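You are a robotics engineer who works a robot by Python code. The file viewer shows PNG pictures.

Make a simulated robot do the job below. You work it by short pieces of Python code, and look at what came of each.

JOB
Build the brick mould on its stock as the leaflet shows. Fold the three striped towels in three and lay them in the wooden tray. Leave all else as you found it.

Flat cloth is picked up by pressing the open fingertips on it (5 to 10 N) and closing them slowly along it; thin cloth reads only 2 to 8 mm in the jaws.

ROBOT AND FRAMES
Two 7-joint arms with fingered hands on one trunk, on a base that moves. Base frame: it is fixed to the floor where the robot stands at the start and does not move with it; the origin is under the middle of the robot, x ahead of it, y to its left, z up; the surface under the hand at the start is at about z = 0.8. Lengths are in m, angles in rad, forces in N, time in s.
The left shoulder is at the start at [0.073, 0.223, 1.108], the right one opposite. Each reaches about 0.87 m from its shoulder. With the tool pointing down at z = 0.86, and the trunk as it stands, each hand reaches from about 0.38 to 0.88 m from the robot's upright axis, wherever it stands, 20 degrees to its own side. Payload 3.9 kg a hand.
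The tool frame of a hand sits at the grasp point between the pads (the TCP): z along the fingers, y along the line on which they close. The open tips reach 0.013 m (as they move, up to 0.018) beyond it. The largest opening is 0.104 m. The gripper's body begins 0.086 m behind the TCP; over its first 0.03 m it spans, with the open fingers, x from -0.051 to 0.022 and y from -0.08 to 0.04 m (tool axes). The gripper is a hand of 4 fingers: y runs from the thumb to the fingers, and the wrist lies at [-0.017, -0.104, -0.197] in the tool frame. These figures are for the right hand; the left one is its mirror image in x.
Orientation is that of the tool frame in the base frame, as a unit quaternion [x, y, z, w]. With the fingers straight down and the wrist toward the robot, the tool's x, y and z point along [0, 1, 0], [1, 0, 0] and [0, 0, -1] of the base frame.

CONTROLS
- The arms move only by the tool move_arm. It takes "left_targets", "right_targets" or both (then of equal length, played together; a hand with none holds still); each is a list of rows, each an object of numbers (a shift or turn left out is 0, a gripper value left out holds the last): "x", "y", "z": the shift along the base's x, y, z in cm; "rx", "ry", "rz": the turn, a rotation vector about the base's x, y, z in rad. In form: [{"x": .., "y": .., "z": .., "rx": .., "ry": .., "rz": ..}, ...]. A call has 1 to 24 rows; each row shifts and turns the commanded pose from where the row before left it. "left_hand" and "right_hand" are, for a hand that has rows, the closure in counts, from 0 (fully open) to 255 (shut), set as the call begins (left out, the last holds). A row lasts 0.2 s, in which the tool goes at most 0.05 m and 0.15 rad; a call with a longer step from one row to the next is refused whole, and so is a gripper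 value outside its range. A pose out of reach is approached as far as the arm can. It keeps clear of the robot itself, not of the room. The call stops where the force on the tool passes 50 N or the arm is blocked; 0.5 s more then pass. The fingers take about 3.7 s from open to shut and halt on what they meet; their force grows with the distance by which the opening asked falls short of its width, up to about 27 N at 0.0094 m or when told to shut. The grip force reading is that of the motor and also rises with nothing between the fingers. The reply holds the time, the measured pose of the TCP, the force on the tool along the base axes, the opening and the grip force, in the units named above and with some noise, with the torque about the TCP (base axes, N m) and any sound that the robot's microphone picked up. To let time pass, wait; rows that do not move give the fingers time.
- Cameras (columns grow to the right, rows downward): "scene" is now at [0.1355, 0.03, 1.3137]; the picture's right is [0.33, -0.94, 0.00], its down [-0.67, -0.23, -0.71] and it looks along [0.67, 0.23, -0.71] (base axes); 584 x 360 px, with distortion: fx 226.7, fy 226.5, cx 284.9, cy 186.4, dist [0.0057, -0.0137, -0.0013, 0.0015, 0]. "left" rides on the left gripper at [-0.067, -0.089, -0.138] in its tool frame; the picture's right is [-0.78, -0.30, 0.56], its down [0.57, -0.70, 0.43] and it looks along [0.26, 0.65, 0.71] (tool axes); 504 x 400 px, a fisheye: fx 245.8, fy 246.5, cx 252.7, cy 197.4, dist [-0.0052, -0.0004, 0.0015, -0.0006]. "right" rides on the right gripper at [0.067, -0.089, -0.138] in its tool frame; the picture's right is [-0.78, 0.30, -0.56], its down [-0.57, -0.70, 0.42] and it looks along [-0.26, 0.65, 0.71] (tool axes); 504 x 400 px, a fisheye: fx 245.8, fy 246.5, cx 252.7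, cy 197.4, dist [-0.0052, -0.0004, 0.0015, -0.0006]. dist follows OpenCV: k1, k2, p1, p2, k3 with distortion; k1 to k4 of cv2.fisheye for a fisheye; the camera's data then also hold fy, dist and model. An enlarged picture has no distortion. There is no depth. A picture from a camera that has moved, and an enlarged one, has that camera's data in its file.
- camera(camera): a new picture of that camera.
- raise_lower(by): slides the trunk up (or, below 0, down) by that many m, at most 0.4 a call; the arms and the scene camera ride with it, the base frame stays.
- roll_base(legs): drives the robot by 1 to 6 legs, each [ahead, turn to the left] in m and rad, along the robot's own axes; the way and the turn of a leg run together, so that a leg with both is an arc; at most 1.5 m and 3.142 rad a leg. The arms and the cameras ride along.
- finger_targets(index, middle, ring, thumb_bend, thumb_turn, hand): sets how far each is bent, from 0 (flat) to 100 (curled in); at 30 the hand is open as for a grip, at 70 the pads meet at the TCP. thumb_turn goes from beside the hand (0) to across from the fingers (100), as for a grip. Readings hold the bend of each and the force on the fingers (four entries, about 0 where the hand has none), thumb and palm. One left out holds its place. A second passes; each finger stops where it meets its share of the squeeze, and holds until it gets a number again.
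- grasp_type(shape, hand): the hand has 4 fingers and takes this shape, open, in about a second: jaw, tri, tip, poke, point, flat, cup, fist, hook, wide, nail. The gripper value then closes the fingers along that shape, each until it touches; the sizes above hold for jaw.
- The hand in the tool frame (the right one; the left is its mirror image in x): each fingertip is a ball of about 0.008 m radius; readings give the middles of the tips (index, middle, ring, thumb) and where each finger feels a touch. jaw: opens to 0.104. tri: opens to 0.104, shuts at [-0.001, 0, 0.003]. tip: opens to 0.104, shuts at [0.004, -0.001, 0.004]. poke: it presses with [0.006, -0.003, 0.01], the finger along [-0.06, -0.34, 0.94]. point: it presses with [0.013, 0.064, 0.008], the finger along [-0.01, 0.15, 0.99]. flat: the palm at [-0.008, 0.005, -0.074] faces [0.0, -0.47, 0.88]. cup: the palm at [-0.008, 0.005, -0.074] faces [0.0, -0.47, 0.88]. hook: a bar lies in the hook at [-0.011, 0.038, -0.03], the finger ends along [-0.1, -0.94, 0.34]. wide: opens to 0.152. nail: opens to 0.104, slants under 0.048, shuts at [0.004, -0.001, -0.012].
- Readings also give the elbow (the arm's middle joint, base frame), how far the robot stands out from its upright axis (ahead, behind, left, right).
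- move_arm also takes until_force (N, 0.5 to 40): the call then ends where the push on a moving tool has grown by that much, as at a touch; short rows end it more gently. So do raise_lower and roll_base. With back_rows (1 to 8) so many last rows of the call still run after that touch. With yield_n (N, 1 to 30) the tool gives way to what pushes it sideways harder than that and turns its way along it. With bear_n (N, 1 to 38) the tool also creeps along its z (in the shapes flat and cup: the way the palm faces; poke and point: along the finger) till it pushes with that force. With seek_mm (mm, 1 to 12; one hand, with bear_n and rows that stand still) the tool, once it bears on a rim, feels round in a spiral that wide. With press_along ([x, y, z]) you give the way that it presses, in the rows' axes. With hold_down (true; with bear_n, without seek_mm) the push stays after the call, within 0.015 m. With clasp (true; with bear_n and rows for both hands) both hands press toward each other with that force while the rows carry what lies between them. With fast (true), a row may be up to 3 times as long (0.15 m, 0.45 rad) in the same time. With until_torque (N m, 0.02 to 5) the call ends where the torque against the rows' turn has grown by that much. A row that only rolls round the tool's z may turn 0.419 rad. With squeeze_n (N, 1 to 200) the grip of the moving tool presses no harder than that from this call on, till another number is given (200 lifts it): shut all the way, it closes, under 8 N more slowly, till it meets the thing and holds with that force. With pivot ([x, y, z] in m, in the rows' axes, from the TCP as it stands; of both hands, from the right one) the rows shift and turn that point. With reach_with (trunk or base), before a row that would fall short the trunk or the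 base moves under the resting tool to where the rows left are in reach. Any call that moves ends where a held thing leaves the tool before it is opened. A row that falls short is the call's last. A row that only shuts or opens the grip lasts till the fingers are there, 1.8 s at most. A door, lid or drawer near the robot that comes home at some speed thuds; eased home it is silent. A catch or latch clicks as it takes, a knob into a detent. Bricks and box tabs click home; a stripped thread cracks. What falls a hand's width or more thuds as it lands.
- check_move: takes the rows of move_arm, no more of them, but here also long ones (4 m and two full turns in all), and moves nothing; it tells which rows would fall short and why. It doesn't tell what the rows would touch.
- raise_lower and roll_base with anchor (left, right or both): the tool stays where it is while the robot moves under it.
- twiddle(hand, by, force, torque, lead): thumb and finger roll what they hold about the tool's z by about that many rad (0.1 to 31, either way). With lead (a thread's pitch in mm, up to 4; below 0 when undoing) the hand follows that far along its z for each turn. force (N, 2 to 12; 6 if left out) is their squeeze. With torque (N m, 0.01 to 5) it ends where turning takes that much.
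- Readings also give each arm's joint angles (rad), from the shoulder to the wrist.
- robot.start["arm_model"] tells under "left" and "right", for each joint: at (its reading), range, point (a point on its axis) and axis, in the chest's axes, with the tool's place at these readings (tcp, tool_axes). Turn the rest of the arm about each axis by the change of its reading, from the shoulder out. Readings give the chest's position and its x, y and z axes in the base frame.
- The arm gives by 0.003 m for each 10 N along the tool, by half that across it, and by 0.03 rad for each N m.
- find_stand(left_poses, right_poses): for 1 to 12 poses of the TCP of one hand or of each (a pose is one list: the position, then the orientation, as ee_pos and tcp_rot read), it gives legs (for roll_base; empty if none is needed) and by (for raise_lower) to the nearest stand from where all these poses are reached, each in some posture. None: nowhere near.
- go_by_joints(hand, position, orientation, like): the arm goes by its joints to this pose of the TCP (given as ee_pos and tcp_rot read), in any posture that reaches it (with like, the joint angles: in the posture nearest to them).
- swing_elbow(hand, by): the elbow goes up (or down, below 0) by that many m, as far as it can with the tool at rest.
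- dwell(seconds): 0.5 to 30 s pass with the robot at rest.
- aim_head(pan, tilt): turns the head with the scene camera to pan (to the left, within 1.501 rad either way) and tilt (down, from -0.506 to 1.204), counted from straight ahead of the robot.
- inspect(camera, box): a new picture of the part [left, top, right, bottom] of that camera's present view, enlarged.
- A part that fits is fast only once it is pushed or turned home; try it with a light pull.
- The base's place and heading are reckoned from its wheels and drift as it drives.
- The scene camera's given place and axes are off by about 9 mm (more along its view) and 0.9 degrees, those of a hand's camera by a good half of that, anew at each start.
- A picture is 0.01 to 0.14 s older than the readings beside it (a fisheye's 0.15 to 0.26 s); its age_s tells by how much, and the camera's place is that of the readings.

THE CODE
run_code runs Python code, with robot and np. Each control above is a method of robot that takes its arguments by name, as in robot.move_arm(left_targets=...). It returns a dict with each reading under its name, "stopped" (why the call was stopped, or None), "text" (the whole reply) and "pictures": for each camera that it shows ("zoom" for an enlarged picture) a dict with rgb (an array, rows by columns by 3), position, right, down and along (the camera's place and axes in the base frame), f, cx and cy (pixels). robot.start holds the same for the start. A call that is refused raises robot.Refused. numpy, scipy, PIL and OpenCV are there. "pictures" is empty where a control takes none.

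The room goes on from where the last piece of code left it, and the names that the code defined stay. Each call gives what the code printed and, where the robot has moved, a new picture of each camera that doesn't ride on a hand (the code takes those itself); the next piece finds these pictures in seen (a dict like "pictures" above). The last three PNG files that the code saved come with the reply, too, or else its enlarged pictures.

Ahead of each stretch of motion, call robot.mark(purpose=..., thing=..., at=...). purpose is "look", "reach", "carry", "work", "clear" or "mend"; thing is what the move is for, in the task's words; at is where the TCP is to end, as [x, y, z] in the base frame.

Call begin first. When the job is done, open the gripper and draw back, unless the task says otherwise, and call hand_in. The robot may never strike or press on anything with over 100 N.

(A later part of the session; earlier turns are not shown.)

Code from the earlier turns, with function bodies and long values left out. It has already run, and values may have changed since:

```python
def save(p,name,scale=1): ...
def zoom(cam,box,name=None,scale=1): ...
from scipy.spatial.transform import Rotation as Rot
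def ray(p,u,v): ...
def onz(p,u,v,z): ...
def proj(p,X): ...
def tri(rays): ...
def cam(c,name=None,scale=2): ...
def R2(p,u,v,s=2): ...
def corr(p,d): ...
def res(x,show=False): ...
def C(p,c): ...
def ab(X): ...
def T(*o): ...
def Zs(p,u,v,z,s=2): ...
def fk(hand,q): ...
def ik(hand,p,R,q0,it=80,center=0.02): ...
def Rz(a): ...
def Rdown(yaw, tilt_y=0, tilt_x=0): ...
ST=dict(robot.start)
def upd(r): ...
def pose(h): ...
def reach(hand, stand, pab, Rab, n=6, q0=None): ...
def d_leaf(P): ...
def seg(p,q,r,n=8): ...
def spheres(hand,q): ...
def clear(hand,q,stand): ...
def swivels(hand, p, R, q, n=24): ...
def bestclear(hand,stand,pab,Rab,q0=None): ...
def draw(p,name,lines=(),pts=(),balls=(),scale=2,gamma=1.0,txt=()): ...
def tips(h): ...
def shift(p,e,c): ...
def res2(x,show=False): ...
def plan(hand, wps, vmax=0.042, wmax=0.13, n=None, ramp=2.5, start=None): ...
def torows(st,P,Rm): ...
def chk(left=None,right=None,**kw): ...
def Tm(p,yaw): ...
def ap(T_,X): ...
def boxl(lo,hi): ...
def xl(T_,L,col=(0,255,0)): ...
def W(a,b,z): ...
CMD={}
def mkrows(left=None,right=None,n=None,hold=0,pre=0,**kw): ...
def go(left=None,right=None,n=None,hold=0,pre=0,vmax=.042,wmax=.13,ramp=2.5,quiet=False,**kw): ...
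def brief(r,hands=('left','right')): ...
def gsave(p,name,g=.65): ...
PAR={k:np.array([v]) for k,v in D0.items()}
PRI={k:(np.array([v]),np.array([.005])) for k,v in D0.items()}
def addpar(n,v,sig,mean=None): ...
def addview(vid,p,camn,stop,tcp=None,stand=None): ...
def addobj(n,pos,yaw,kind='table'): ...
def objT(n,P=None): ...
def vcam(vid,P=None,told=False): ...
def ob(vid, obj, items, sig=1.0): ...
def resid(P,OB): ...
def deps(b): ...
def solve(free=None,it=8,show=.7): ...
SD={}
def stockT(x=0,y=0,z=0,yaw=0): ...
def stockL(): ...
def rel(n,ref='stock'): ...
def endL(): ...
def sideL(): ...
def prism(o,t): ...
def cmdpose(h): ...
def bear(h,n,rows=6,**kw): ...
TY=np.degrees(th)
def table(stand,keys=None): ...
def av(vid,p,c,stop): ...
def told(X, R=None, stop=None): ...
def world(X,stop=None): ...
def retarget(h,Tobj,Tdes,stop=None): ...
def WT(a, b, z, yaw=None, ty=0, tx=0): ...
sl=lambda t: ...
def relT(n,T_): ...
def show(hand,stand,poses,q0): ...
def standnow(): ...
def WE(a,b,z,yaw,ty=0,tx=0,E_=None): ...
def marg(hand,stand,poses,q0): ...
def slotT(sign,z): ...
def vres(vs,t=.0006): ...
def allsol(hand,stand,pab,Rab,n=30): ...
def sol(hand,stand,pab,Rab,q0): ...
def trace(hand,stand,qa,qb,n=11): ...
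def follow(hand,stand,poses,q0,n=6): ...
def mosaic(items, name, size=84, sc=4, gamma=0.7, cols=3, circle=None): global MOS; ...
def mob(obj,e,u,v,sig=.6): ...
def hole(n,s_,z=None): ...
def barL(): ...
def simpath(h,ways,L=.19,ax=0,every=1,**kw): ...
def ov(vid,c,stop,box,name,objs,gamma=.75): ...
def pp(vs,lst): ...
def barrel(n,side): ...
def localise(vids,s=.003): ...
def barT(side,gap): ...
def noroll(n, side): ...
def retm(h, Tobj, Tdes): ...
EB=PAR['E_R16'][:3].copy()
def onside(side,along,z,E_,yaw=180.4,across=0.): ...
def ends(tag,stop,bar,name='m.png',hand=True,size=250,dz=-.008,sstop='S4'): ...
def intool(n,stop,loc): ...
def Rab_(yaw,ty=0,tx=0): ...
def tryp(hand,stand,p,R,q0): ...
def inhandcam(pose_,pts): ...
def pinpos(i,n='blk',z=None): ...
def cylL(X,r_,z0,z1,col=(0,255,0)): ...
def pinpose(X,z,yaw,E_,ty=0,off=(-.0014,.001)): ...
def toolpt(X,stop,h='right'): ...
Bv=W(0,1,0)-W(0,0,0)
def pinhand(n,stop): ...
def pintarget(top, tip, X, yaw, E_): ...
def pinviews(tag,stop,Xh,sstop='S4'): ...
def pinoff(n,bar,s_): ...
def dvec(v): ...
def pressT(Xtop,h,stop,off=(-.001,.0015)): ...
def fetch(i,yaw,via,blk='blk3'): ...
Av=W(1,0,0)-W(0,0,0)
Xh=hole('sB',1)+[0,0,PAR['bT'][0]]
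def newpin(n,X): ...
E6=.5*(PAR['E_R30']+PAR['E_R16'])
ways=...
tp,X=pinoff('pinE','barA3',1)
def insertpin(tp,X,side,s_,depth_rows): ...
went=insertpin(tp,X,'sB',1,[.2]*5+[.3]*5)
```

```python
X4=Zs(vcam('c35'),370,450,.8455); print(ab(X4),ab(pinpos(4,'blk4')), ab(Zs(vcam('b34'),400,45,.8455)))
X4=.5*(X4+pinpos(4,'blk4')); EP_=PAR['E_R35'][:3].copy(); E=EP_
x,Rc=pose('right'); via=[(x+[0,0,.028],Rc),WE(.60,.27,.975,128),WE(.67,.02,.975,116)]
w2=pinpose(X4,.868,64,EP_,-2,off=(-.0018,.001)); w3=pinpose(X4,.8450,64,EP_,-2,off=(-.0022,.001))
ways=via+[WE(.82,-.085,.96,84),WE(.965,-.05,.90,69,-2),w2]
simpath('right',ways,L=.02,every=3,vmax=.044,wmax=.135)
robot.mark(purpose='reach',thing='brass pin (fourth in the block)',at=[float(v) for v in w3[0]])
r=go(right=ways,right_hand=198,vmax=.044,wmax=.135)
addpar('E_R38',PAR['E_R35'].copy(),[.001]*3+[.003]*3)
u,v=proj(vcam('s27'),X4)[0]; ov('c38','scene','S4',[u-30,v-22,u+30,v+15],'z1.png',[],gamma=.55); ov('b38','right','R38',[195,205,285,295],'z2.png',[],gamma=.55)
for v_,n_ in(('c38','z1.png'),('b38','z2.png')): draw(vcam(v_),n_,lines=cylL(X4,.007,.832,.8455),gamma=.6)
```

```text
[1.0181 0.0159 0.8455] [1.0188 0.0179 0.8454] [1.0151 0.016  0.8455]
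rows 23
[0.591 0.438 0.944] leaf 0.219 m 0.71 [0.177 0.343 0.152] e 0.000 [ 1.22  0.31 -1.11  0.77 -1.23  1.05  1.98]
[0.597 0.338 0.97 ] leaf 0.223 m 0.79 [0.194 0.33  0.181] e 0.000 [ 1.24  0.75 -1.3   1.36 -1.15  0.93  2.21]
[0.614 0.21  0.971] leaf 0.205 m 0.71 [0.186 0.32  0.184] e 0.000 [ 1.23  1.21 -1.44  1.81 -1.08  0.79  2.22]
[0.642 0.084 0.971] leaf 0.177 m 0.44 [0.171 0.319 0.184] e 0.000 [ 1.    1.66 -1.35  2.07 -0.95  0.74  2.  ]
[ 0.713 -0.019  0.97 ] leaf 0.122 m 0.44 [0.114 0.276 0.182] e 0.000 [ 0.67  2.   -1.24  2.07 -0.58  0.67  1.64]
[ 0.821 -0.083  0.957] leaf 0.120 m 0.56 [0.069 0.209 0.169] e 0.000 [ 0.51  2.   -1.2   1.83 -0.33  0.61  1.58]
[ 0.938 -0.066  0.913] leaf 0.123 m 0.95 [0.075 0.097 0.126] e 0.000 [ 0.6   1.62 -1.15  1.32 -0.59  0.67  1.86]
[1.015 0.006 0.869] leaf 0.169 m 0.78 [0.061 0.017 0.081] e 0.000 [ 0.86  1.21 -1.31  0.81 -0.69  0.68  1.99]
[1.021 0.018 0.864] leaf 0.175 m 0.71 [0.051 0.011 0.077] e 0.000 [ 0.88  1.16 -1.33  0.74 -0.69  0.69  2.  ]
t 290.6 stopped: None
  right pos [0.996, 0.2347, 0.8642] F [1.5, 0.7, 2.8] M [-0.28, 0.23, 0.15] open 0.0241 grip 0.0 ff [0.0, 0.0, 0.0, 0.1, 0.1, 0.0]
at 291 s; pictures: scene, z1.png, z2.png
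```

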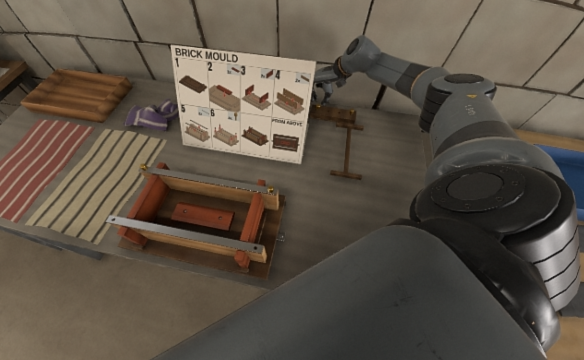

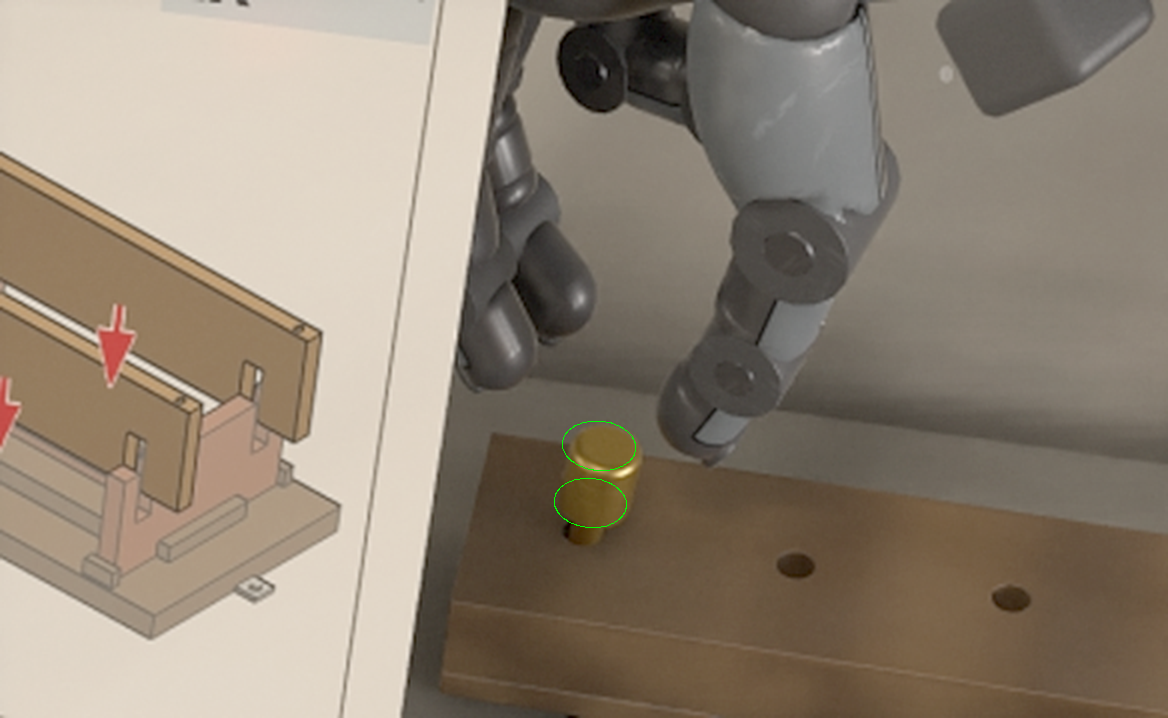

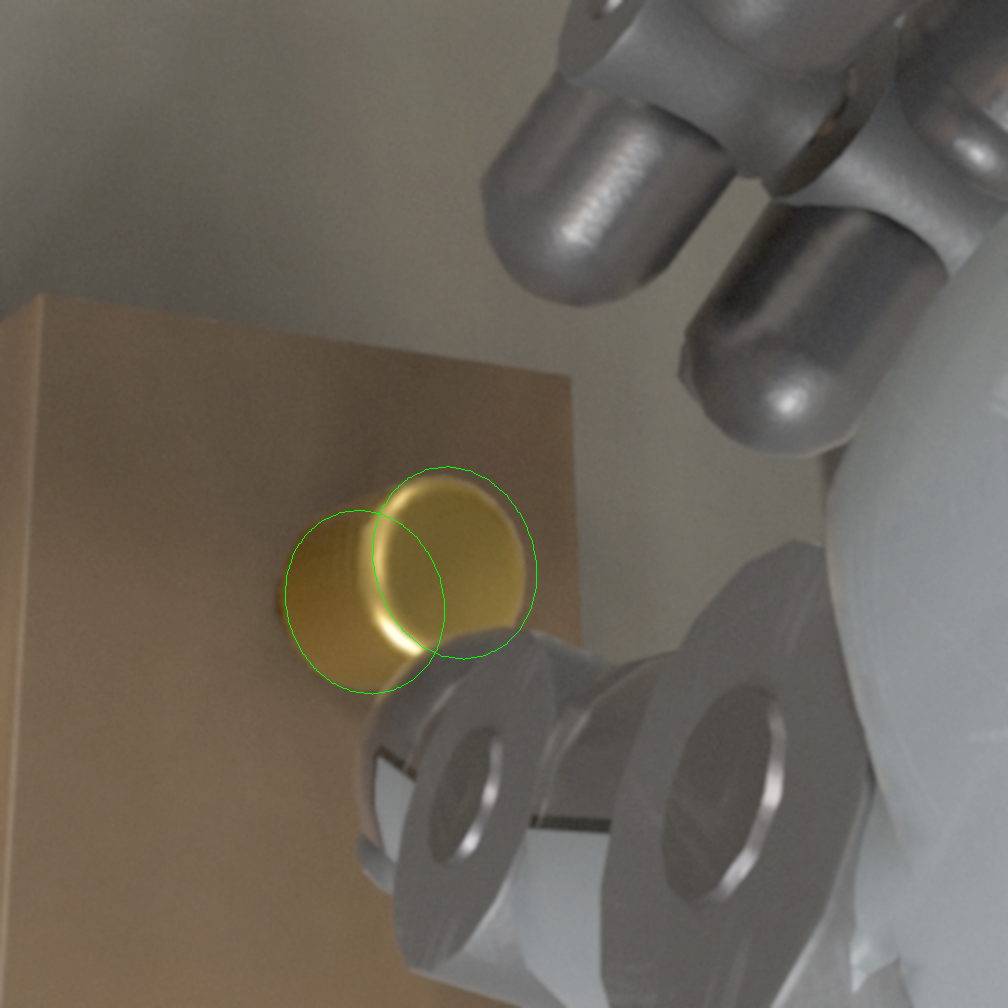

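```python
w3=pinpose(X4-.0006*Av,.8450,64,EP_,-2,off=(-.0022,.001))
r=go(right=[w3],n=3,hold=1,quiet=True)
r=upd(robot.move_arm(right_targets=[dict(x=0.)],right_hand=255,squeeze_n=14)); brief(r,['right']); print(ST['right_fingertips'])
Xh=hole('sF',1)+[0,0,PAR['bT'][0]]
robot.mark(purpose='carry',thing='brass pin into the front strip\'s left hole',at=[float(v) for v in pinpose(Xh,.93,145,EB)[0]])
x,Rc=cmdpose('right'); r=go(right=[(x+[0,0,.024],Rc),(x+dvec(-.012*Bv)+[0,0,.046],Rc)],vmax=.014,ramp=2); print(ST['right_fingertips'])
addpar('E_R39',PAR['E_R35'].copy(),[.001]*3+[.003]*3)
u,v=proj(vcam('s27'),X4+[0,0,.02]-.012*Bv)[0]; ov('c39','scene','S4',[u-30,v-19,u+30,v+18],'z1.png',[],gamma=.55); ov('b39','right','R39',[200,220,270,290],'z2.png',[],gamma=.55)
```

```text
t 293.3 stopped: None
  right pos [0.9951, 0.2342, 0.8411] F [1.7, 0.6, 2.9] M [-0.26, 0.26, 0.17] open 0.0044 grip 9.8 ff [6.6, 4.3, 0.0, 0.0, 8.5, 0.0]
  > right_mean force: [1.64, 0.7, 3.14]
  > right_touch: [[0.0051, 0.0078, 0.0038], [-0.007, 0.0036, 0.0032], -, [0.0, -0.0038, 0.0028]]
[[0.0082, 0.0119, 0.0041], [-0.0104, 0.0063, 0.004], [-0.03, -0.0067, -0.0596], [-0.0001, -0.0106, 0.0026]]
t 294.9 stopped: None
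  right pos [0.998, 0.2221, 0.887] F [1.7, 0.6, 2.9] M [-0.28, 0.27, 0.16] open 0.0033 grip 9.8 ff [6.3, 4.5, 0.1, 0.0, 8.5, 0.0]
  > right_touch: [[0.005, 0.0083, 0.0046], [-0.0061, 0.0043, 0.0038], -, [-0.0005, -0.0053, 0.0024]]
[[0.0082, 0.0119, 0.0041], [-0.0105, 0.0058, 0.0043], [-0.0302, -0.0055, -0.0635], [-0.0001, -0.0106, 0.0026]]
at 295 s; pictures: scene, z1.png, z2.png
```

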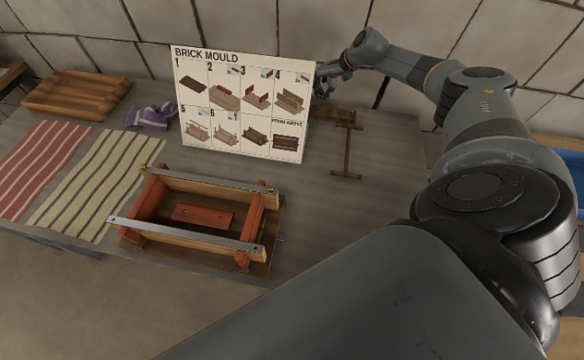

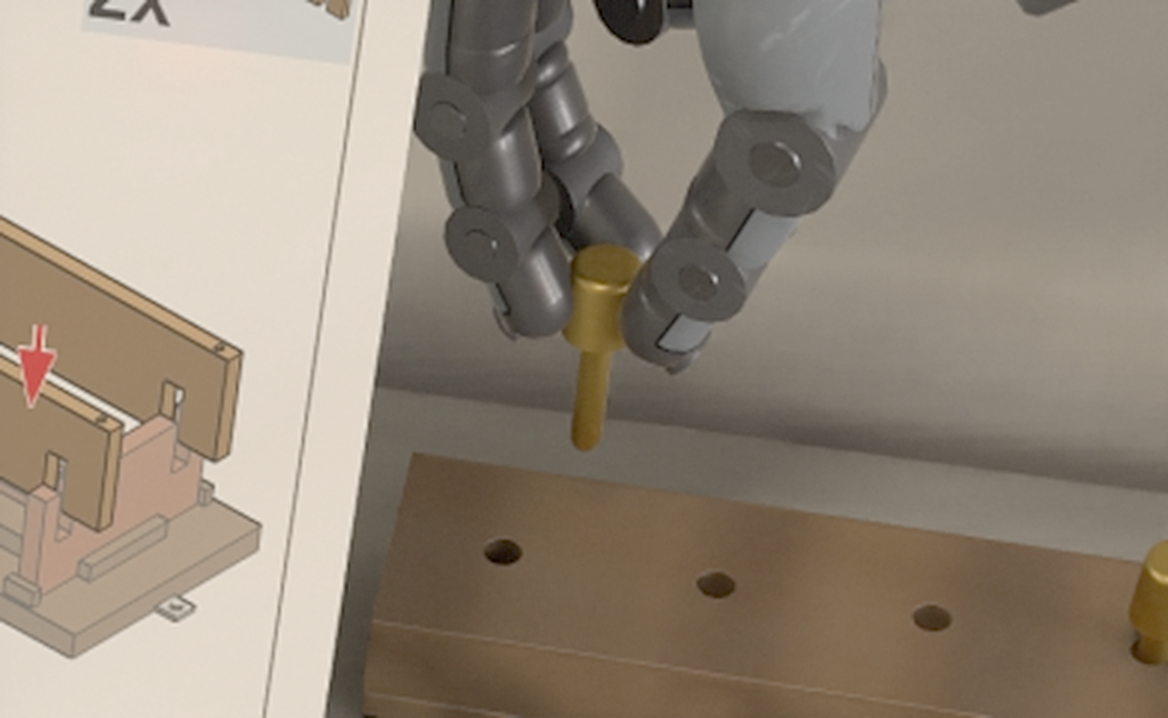

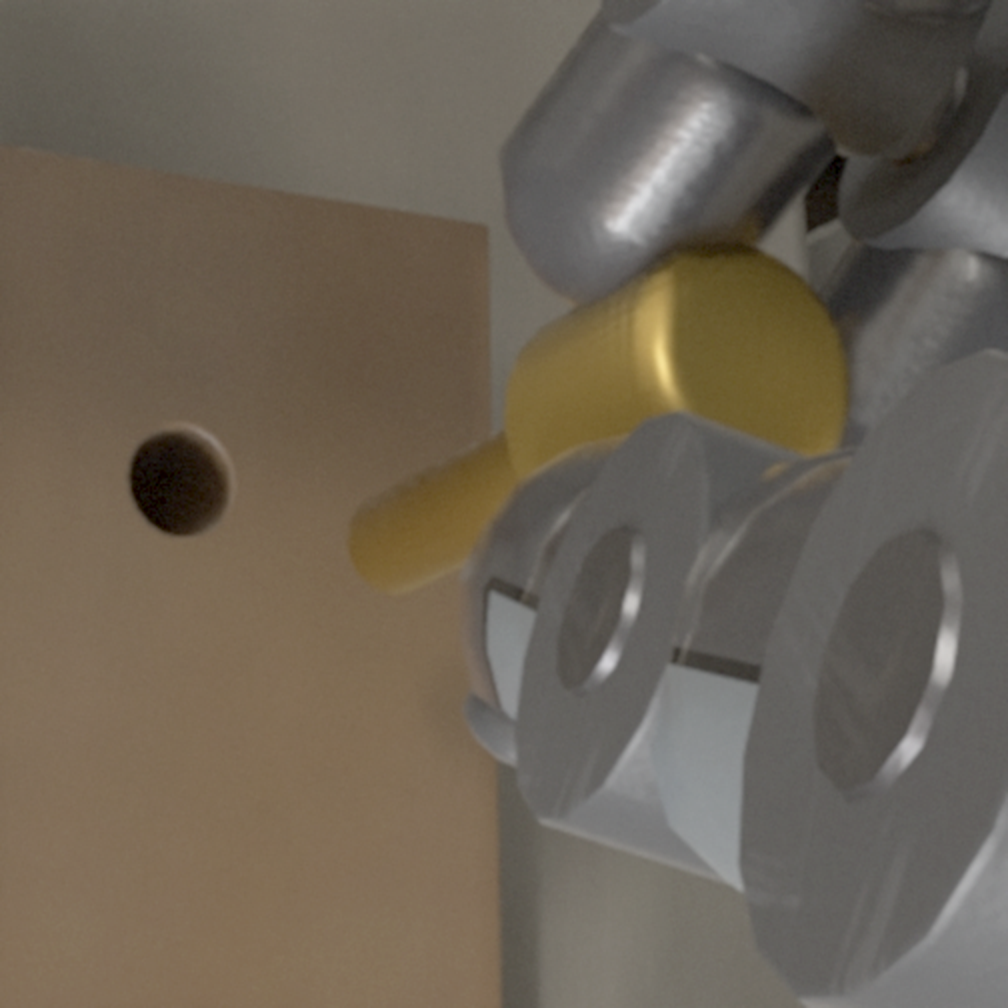

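```python
newpin('pinF',X4+[0,0,.046]-.012*Bv); addobj('blk5',objT('blk4')[0],np.degrees(PAR['O_blk4'][5]),'table')
ob('c39','pinF',{'0,0,0':(606,265),'0,0,-nL':(586,437)}); ob('b39','pinF',{'0,0,0':(753,352),'0,0,-nL':(391,545)})
ob('c39','blk5',{'1.5*qS,0,qH':(503,551),'.5*qS,0,qH':(717,584),'-.5*qS,0,qH':(932,617),'qL,-qW,qH':(414,452),'qL,qW,qH':(372,621)}); ob('b39','blk5',[('1.5*qS,0,qH',(181,479)),('qL,-qW,qH',(488,226)),('-qL,-qW,qH|qL,-qW,qH',(502,1000))])
solve(free=['O_pinF','O_blk5','E_R39'],show=.4); print(PAR['E_R39'].round(4),rel('blk5','blk4'))
top,tip=pinhand('pinF','R39')
E6=.5*(PAR['E_R36']+PAR['E_R20']); print(E6.round(4))
tgt=pintarget(top,tip,Xh+[0,0,.007],142,E6)
ways=[WE(.95,-.055,.925,68),WE(.82,-.085,.97,85),WE(.67,.01,.995,119),WE(.54,.24,.995,138),(tgt[0]+[.012,-.018,.016],tgt[1]),tgt]
simpath('right',ways,L=.02,every=3,vmax=.045,wmax=.135,ramp=3)
r=go(right=ways,vmax=.045,wmax=.135,ramp=3); print(ST['right_fingertips'])
addpar('E_R40',E6.copy(),[.002]*3+[.004]*3); pinviews('p40','R40',Xh)
mosaic([('p40a','right','R40',ap(objT('stock'),[0,.2159,.0059])),('p40b','right','R40',ap(objT('stock'),[-.1185,.2036,.0203]))],'m.png',size=200,sc=2)
```

```text
n 12 rms mm 0.4 [('c39', 'pinF', '0,0,0', np.float64(0.9)), ('c39', 'pinF', '0,0,-nL', np.float64(0.6)), ('c39', 'blk5', '-.5*qS,0,qH', np.float64(0.6))]
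[-0.0042 -0.0013  0.0037  0.0026  0.0072  0.0017] (array([-0.3, -0.1, -0. ]), array([-0.08,  0.  , -0.  ]))
top [-0.0004  0.0031 -0.0024] tip [-0.0004  0.0019  0.0364] lean deg [-0.  -1.8]
[ 0.0025 -0.0047 -0.0006 -0.0107  0.0048  0.0042]
rows 24
[ 1.014 -0.003  0.891] leaf 0.157 m 0.81 [0.067 0.018 0.104] e 0.000 [ 0.77  1.24 -1.09  0.85 -0.89  0.75  2.09]
[ 0.934 -0.064  0.93 ] leaf 0.112 m 0.92 [0.068 0.099 0.143] e 0.000 [ 0.57  1.65 -1.09  1.35 -0.63  0.69  1.95]
[ 0.815 -0.082  0.968] leaf 0.119 m 0.53 [0.069 0.21  0.181] e 0.000 [ 0.34  2.04 -1.02  1.85 -0.29  0.64  1.55]
[ 0.714 -0.023  0.988] leaf 0.131 m 0.45 [0.125 0.27  0.201] e 0.000 [ 0.38  2.05 -0.93  2.06 -0.48  0.73  1.56]
[0.63  0.068 0.991] leaf 0.198 m 0.42 [0.187 0.323 0.204] e 0.000 [ 0.54  1.65 -0.8   2.09 -1.01  0.91  2.  ]
[0.573 0.184 0.991] leaf 0.252 m 0.58 [0.222 0.325 0.204] e 0.000 [ 1.04  1.22 -1.16  1.93 -1.19  0.95  2.24]
[0.513 0.298 0.99 ] leaf 0.307 m 0.74 [0.235 0.325 0.202] e 0.000 [ 1.37  0.83 -1.44  1.65 -1.1   0.86  2.26]
[0.453 0.409 0.977] leaf 0.355 m 0.82 [0.255 0.38  0.188] e 0.000 [ 1.51  0.42 -1.56  1.23 -0.93  0.81  2.17]
[0.442 0.438 0.959] leaf 0.358 m 0.68 [0.269 0.405 0.17 ] e 0.000 [ 1.5   0.28 -1.57  1.06 -0.9   0.82  2.11]
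t 300.2 stopped: None
  right pos [0.3393, 0.5175, 0.9584] F [0.0, 0.5, -0.4] M [-0.07, 0.0, 0.03] open 0.0026 grip 13.3 ff [10.8, 5.9, 0.0, 0.0, 11.7, 0.0]
  > right_touch: [[0.0048, 0.0081, 0.0043], [-0.0055, 0.0034, 0.003], -, [-0.0004, -0.0042, 0.0027]]
[[0.0082, 0.0119, 0.0041], [-0.011, 0.0055, 0.0035], [-0.0299, -0.0043, -0.0637], [-0.0003, -0.0103, 0.0019]]
at 300 s; pictures: scene, z1.png, z2.png, m.png
```

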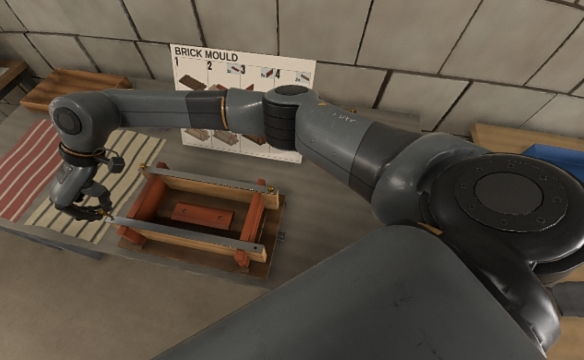

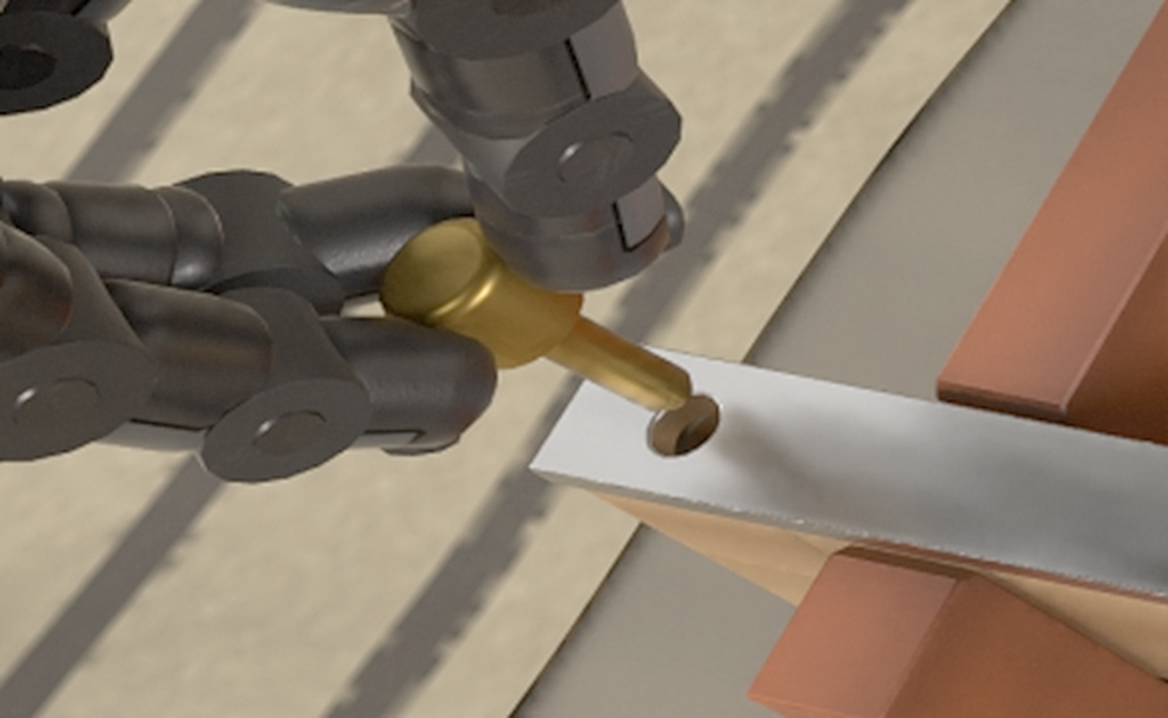

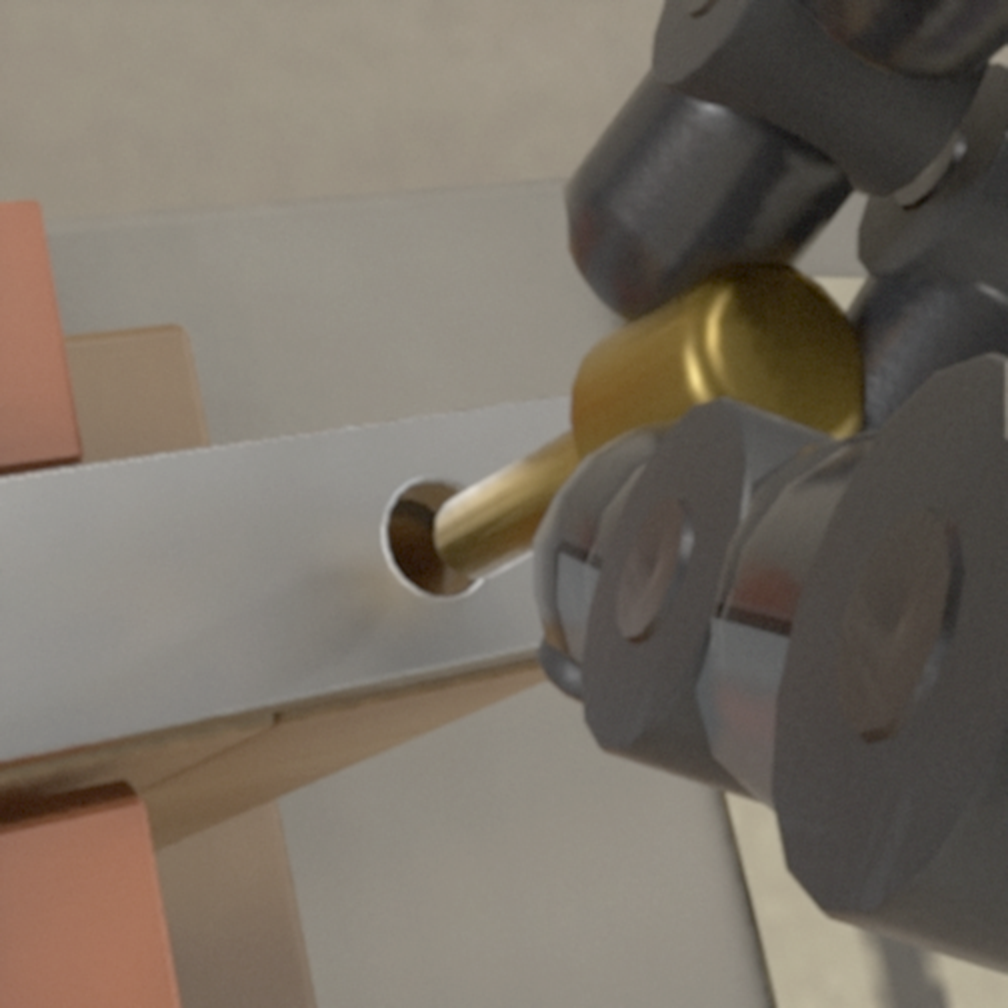

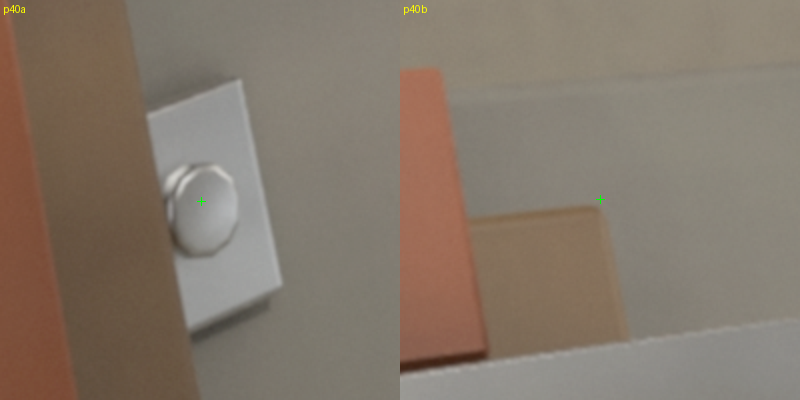

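```python
newpin('pinG',Xh+[0,0,.046]); addobj('barB3',objT('barB2')[0],np.degrees(PAR['O_barB2'][5]),'flat'); PRI['O_barB3'][1][:]=[.001,.001,.0001,.0003,.0003,.005]
ob('p40s','pinG',{'0,0,0':(435,268),'0,0,-nL':(668,385)}); ob('p40h','pinG',{'0,0,0':(783,350),'0,0,-nL':(471,536)})
ob('p40s','barB3',{'gS,0,bZ':(683,425),'bL,bW,bZ':(529,466),'-bL,bW,bZ|bL,bW,bZ':(1160,595),'-bL,-bW,bZ|bL,-bW,bZ':(1160,447)})
ob('p40h','barB3',[('gS,0,bZ',(436,538)),('-bL,bW,bZ|bL,bW,bZ',(10,476)),('-bL,bW,bZ|bL,bW,bZ',(560,397)),('-bL,-bW,bZ|bL,-bW,bZ',(10,758)),('-bL,-bW,bZ|bL,-bW,bZ',(530,646))])
mob('stock','0,sy,sZ',205,209); mob('stock','-sW,sL,sH',604,205,1.5)
solve(free=['O_pinG','E_R40','O_barB3'],show=.4); print(PAR['E_R40'].round(4),SD['O_pinG'].round(4)); pinhand('pinG','R40'); tp,X=pinoff('pinG','barB3',1); barrel('barB3','sF')
```

```text
n 15 rms mm 0.2 []
[ 0.0015 -0.0052 -0.0007 -0.0103  0.004   0.0035] [0.0003 0.0009 0.001  0.0112 0.0088 0.0001]
top [ 0.0005  0.002  -0.0047] tip [-0.0003 -0.0002  0.034 ] lean deg [-1.2 -3.3]
tip - hole (a,b,z) mm [ 1.8 -2.5  8.6] lean [ 0.3 -2.2]
1 hole offset mm (along,across,gap) [0.1 0.6 0.3]
-1 hole offset mm (along,across,gap) [0.1 0.4 0.1]
(array([ 0.1,  0.5, 75.7]), array([ 0.02, -0.04,  0.04]))
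at 300 s; pictures: none, as the robot has not moved
```

```python
q=vcam('p40h'); dr=tp-q['position']; dr/=np.linalg.norm(dr); tp2=tp+dr*.0016; print(((ab(tp2)-ab(X))*1000).round(1))
def insertpin2(tp,X,side,s_,depth_rows,rot=(0,0,0)):
    Xt=.4*X+.6*(hole(side,s_)+[0,0,PAR['bT'][0]]); dR=Rot.from_rotvec(rot).as_matrix()
    x,Rc=cmdpose('right'); xw=world(x)+E_cur; tgt_=told(Xt+[0,0,.003]+dR@(xw-tp))-E_cur
    go(right=[(tgt_,dR@Rc)],n=2,quiet=True)
    r=upd(robot.move_arm(right_targets=[dict(z=-v) for v in depth_rows],until_force=3)); brief(r,['right']); CMD.pop('right',None)
    went=tgt_[2]-pose('right')[0][2]; print('went down',round(went,4)); return went
E_cur=PAR['E_R40'][:3]
went=insertpin2(tp2,X,'sF',1,[.2]*5+[.3]*4+[.2],rot=-.7*np.r_[PAR['O_pinG'][3:5],0])
if went>.017:
    robot.mark(purpose='clear',thing='brass pin',at=[float(v) for v in pose('right')[0]+[0,0,.03]])
    r=upd(robot.move_arm(right_targets=[dict(x=0.)],right_hand=198)); brief(r,['right'])
pinviews('p41','R40',Xh-[0,0,.01])
for v,n_ in(('p41s','z1.png'),('p41h','z2.png')): draw(vcam(v),n_,lines=cylL(Xh,.007,Xh[2],Xh[2]+.0135),gamma=.6)
```

```text
[ 1.6 -1.7  7.2]
t 303.3 stopped: None
  right pos [0.339, 0.5187, 0.9303] F [-0.2, -1.1, 0.4] M [-0.03, 0.0, 0.0] open 0.0033 grip 13.9 ff [12.1, 5.0, 0.1, 0.1, 12.0, 0.0]
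  > right_touch: [[0.0055, 0.0079, 0.0034], [-0.0055, 0.0028, 0.0029], -, [0.001, -0.0033, 0.0032]]
went down 0.024
t 304.7 stopped: None
  right pos [0.3392, 0.5192, 0.9302] F [-0.1, 0.1, -0.1] M [0.0, 0.0, 0.0] open 0.0241 grip 0.1 ff [0.0, 0.0, 0.0, 0.0, 0.1, 0.0]
  > right_mean force: [-0.23, -0.25, 0.01]
at 305 s; pictures: scene, z1.png, z2.png
```

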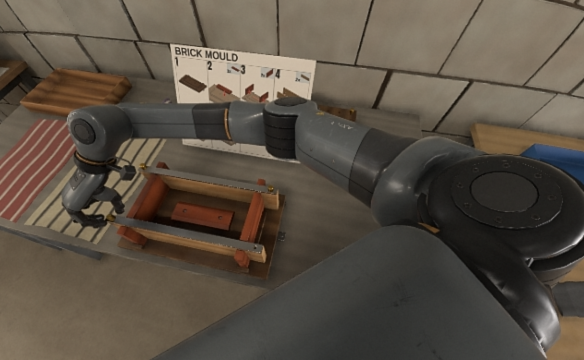

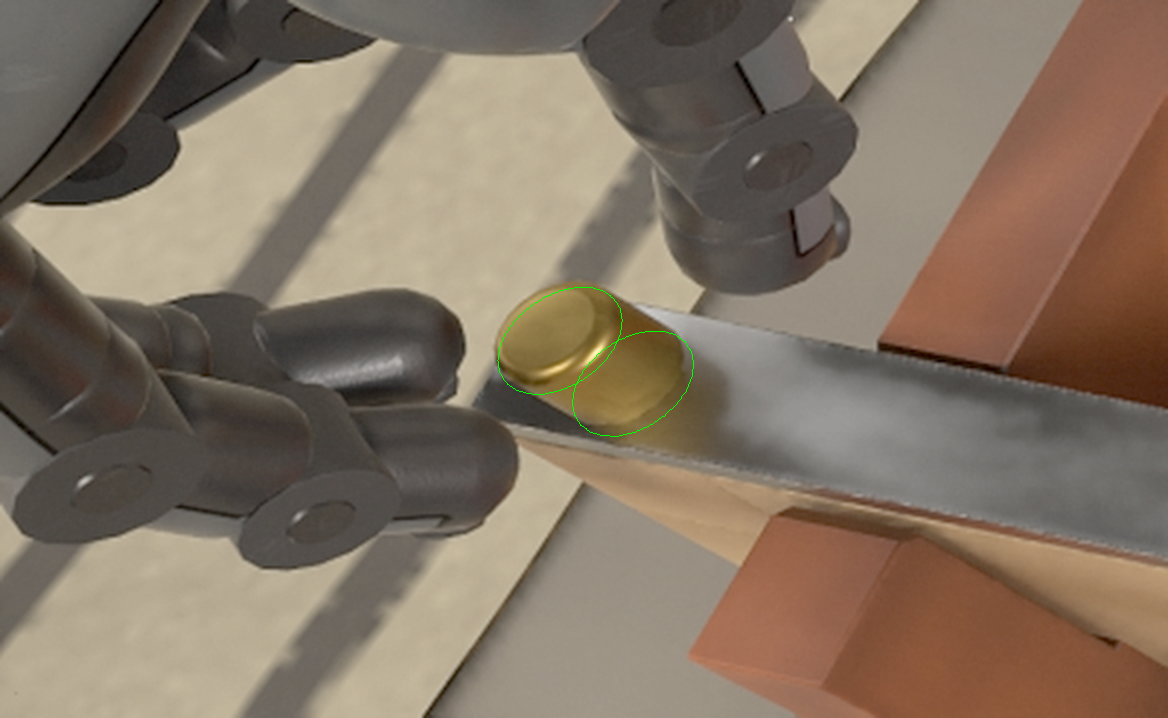

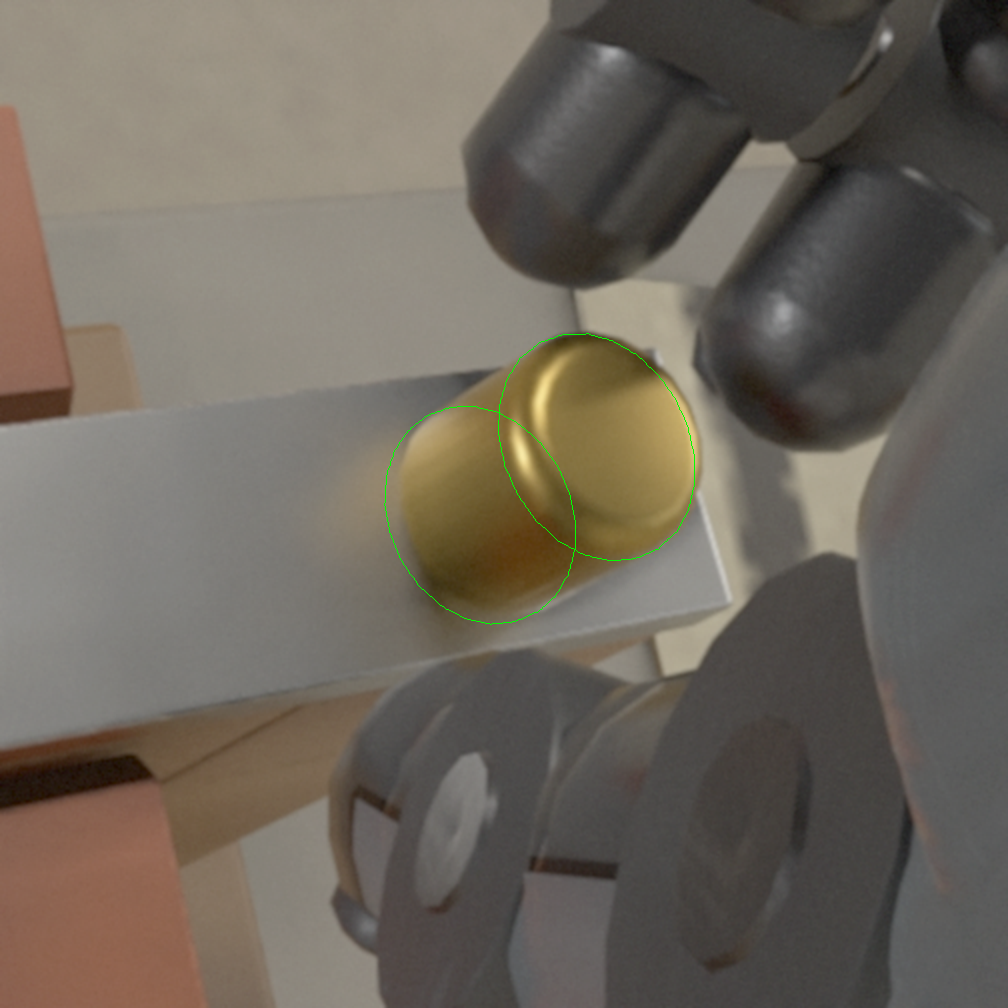

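```python
X1=Zs(vcam('c35'),1026,546,.8455); print(ab(X1),ab(pinpos(1,'blk5')),np.degrees(PAR['O_blk5'][5])-TY)
X1=.5*(X1+pinpos(1,'blk5')); EP_=.5*(PAR['E_R35'][:3]+PAR['E_R27'][:3]); E=EP_
x,Rc=pose('right'); via=[(x+[0,0,.028],Rc),WE(.52,.27,.975,138),WE(.67,.02,.975,116)]
w2=pinpose(X1,.868,72,EP_,-3,off=(-.0018,.001)); w3=pinpose(X1,.8450,72,EP_,-3,off=(-.0022,.001))
ways=via+[WE(.82,-.095,.955,86),WE(.97,-.11,.895,73,-3),w2]
simpath('right',ways,L=.02,every=3,vmax=.046,wmax=.135)
robot.mark(purpose='reach',thing='last brass pin in the block',at=[float(v) for v in w3[0]])
r=go(right=ways,right_hand=198,vmax=.046,wmax=.135)
addpar('E_R42',PAR['E_R35'].copy(),[.001]*3+[.003]*3)
u,v=proj(vcam('s27'),X1)[0]; ov('c42','scene','S4',[u-40,v-22,u+20,v+15],'z1.png',[],gamma=.55); ov('b42','right','R42',[195,205,285,295],'z2.png',[],gamma=.55)
for v_,n_ in(('c42','z1.png'),('b42','z2.png')): draw(vcam(v_),n_,lines=cylL(X1,.007,.832,.8455),gamma=.6)
```

```text
[ 1.0167 -0.108   0.8455] [ 1.0168 -0.1081  0.8454] 88.98285796067762
rows 22
[0.442 0.439 0.945] leaf 0.351 m 0.60 [0.245 0.417 0.155] e 0.000 [ 1.26  0.2  -1.2   0.99 -1.33  1.01  2.16]
[0.489 0.34  0.97 ] leaf 0.318 m 0.71 [0.218 0.341 0.181] e 0.000 [ 1.34  0.65 -1.39  1.49 -1.17  0.88  2.29]
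[0.552 0.218 0.971] leaf 0.261 m 0.63 [0.231 0.317 0.183] e 0.000 [ 1.32  1.13 -1.51  1.88 -1.09  0.76  2.23]
[0.616 0.098 0.971] leaf 0.200 m 0.41 [0.185 0.338 0.183] e 0.000 [ 1.08  1.61 -1.41  2.1  -0.99  0.74  2.04]
[ 0.703 -0.009  0.969] leaf 0.126 m 0.44 [0.125 0.279 0.182] e 0.000 [ 0.72  1.97 -1.26  2.08 -0.63  0.71  1.66]
[ 0.81  -0.09   0.953] leaf 0.126 m 0.54 [0.076 0.212 0.166] e 0.000 [ 0.53  2.02 -1.24  1.85 -0.31  0.65  1.5 ]
[ 0.938 -0.107  0.909] leaf 0.158 m 0.90 [0.11  0.099 0.121] e 0.000 [ 0.53  1.67 -1.15  1.31 -0.45  0.71  1.66]
[ 1.019 -0.107  0.864] leaf 0.220 m 0.68 [0.169 0.017 0.076] e 0.000 [ 0.68  1.3  -1.2   0.72 -0.51  0.87  1.61]
t 309.6 stopped: None
  right pos [1.02, 0.1117, 0.8635] F [1.6, 0.5, 2.7] M [-0.25, 0.21, 0.14] open 0.0241 grip 0.1 ff [0.0, 0.1, 0.0, 0.0, 0.0, 0.0]
at 310 s; pictures: scene, z1.png, z2.png
```

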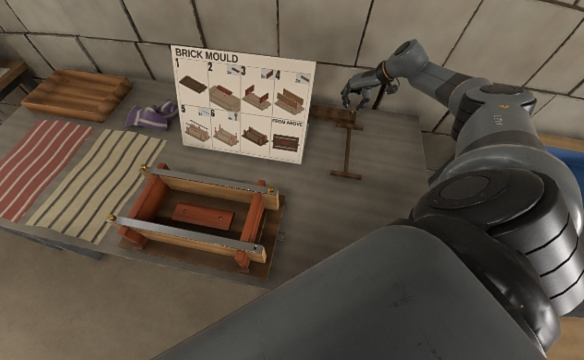

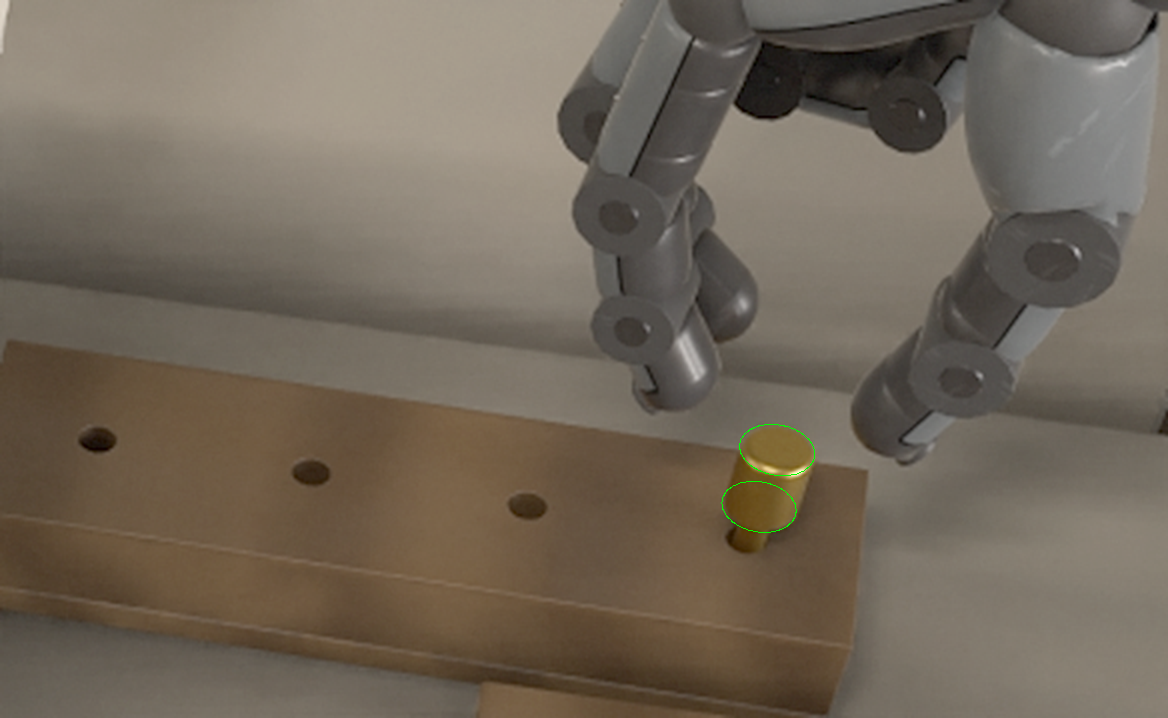

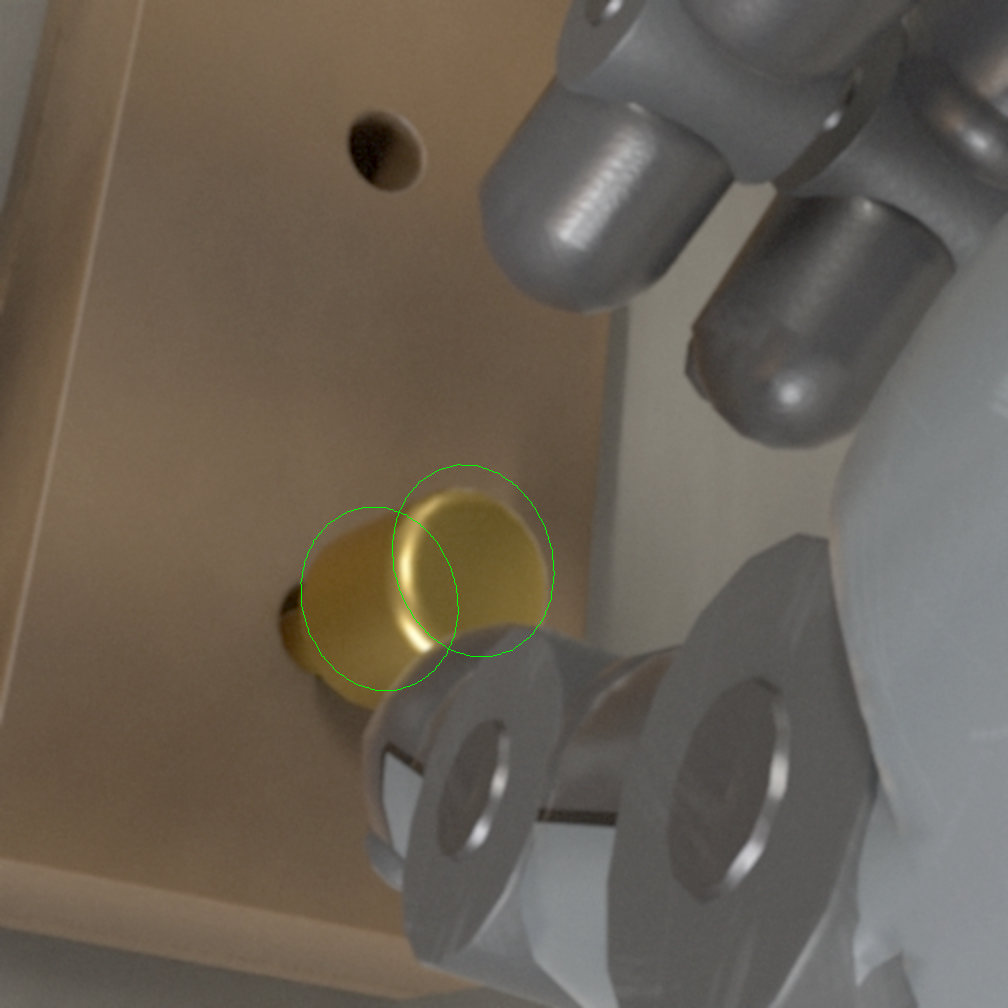

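```python
w3=pinpose(X1,.8450,72,EP_,-3,off=(-.002,.0025))
r=go(right=[w3],n=3,hold=1,quiet=True)
r=upd(robot.move_arm(right_targets=[dict(x=0.)],right_hand=255,squeeze_n=14)); brief(r,['right']); print(ST['right_fingertips'])
axb=objT('blk5')[1][:,0]; x0,Rc=cmdpose('right'); print(ab(X1+.163*axb),ab(pinpos(1,'blk')))
robot.mark(purpose='work',thing='push the pin block back to its place behind the leaflet',at=[float(v) for v in x0+dvec(.163*axb)])
r=go(right=[(x0+dvec(.085*axb),Rc)],vmax=.017,ramp=2.5)
addpar('E_R43',PAR['E_R35'].copy(),[.001]*3+[.003]*3); addobj('blk6',objT('blk5')[0]+.085*axb,np.degrees(PAR['O_blk5'][5]),'table')
ov('b43','right','R43',[170,105,345,300],'z2.png',[],gamma=.55); pp(['b43'],[('blk6',['qL,qW,qH','qL,-qW,qH','-qL,qW,qH','1.5*qS,0,qH','.5*qS,0,qH'])])
```

```text
t 312.1 stopped: None
  right pos [1.0205, 0.1102, 0.8408] F [1.3, 0.7, 2.9] M [-0.26, 0.23, 0.15] open 0.0059 grip 10.3 ff [6.8, 3.1, 0.0, 0.0, 8.4, 0.1]
  > right_mean force: [1.39, 0.62, 3.02]
  > right_touch: [[0.0047, 0.007, 0.0047], [-0.006, 0.0052, 0.0029], -, [-0.0009, -0.0048, 0.0023]]
[[0.0079, 0.0112, 0.0046], [-0.011, 0.0079, 0.003], [-0.03, -0.0074, -0.0582], [-0.0006, -0.0111, 0.0019]]
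[1.0196 0.0549 0.8454] [1.0181 0.0553 0.8457]
t 314.2 stopped: None
  right pos [1.003, 0.1937, 0.8417] F [1.5, -0.6, 3.7] M [-0.24, 0.21, 0.14] open 0.0033 grip 10.3 ff [7.3, 2.9, 0.0, 0.0, 9.2, 0.0]
  > right_touch: [[0.0049, 0.0073, 0.0041], [-0.0061, 0.0052, 0.0031], -, [-0.0013, -0.0052, 0.0041]]
b43 blk6 qL,qW,qH [376.  75.]
b43 blk6 qL,-qW,qH [550. 182.]
b43 blk6 -qL,qW,qH [242. 859.]
b43 blk6 1.5*qS,0,qH [460. 198.]
b43 blk6 .5*qS,0,qH [444. 348.]
at 314 s; pictures: scene, z2.png
```

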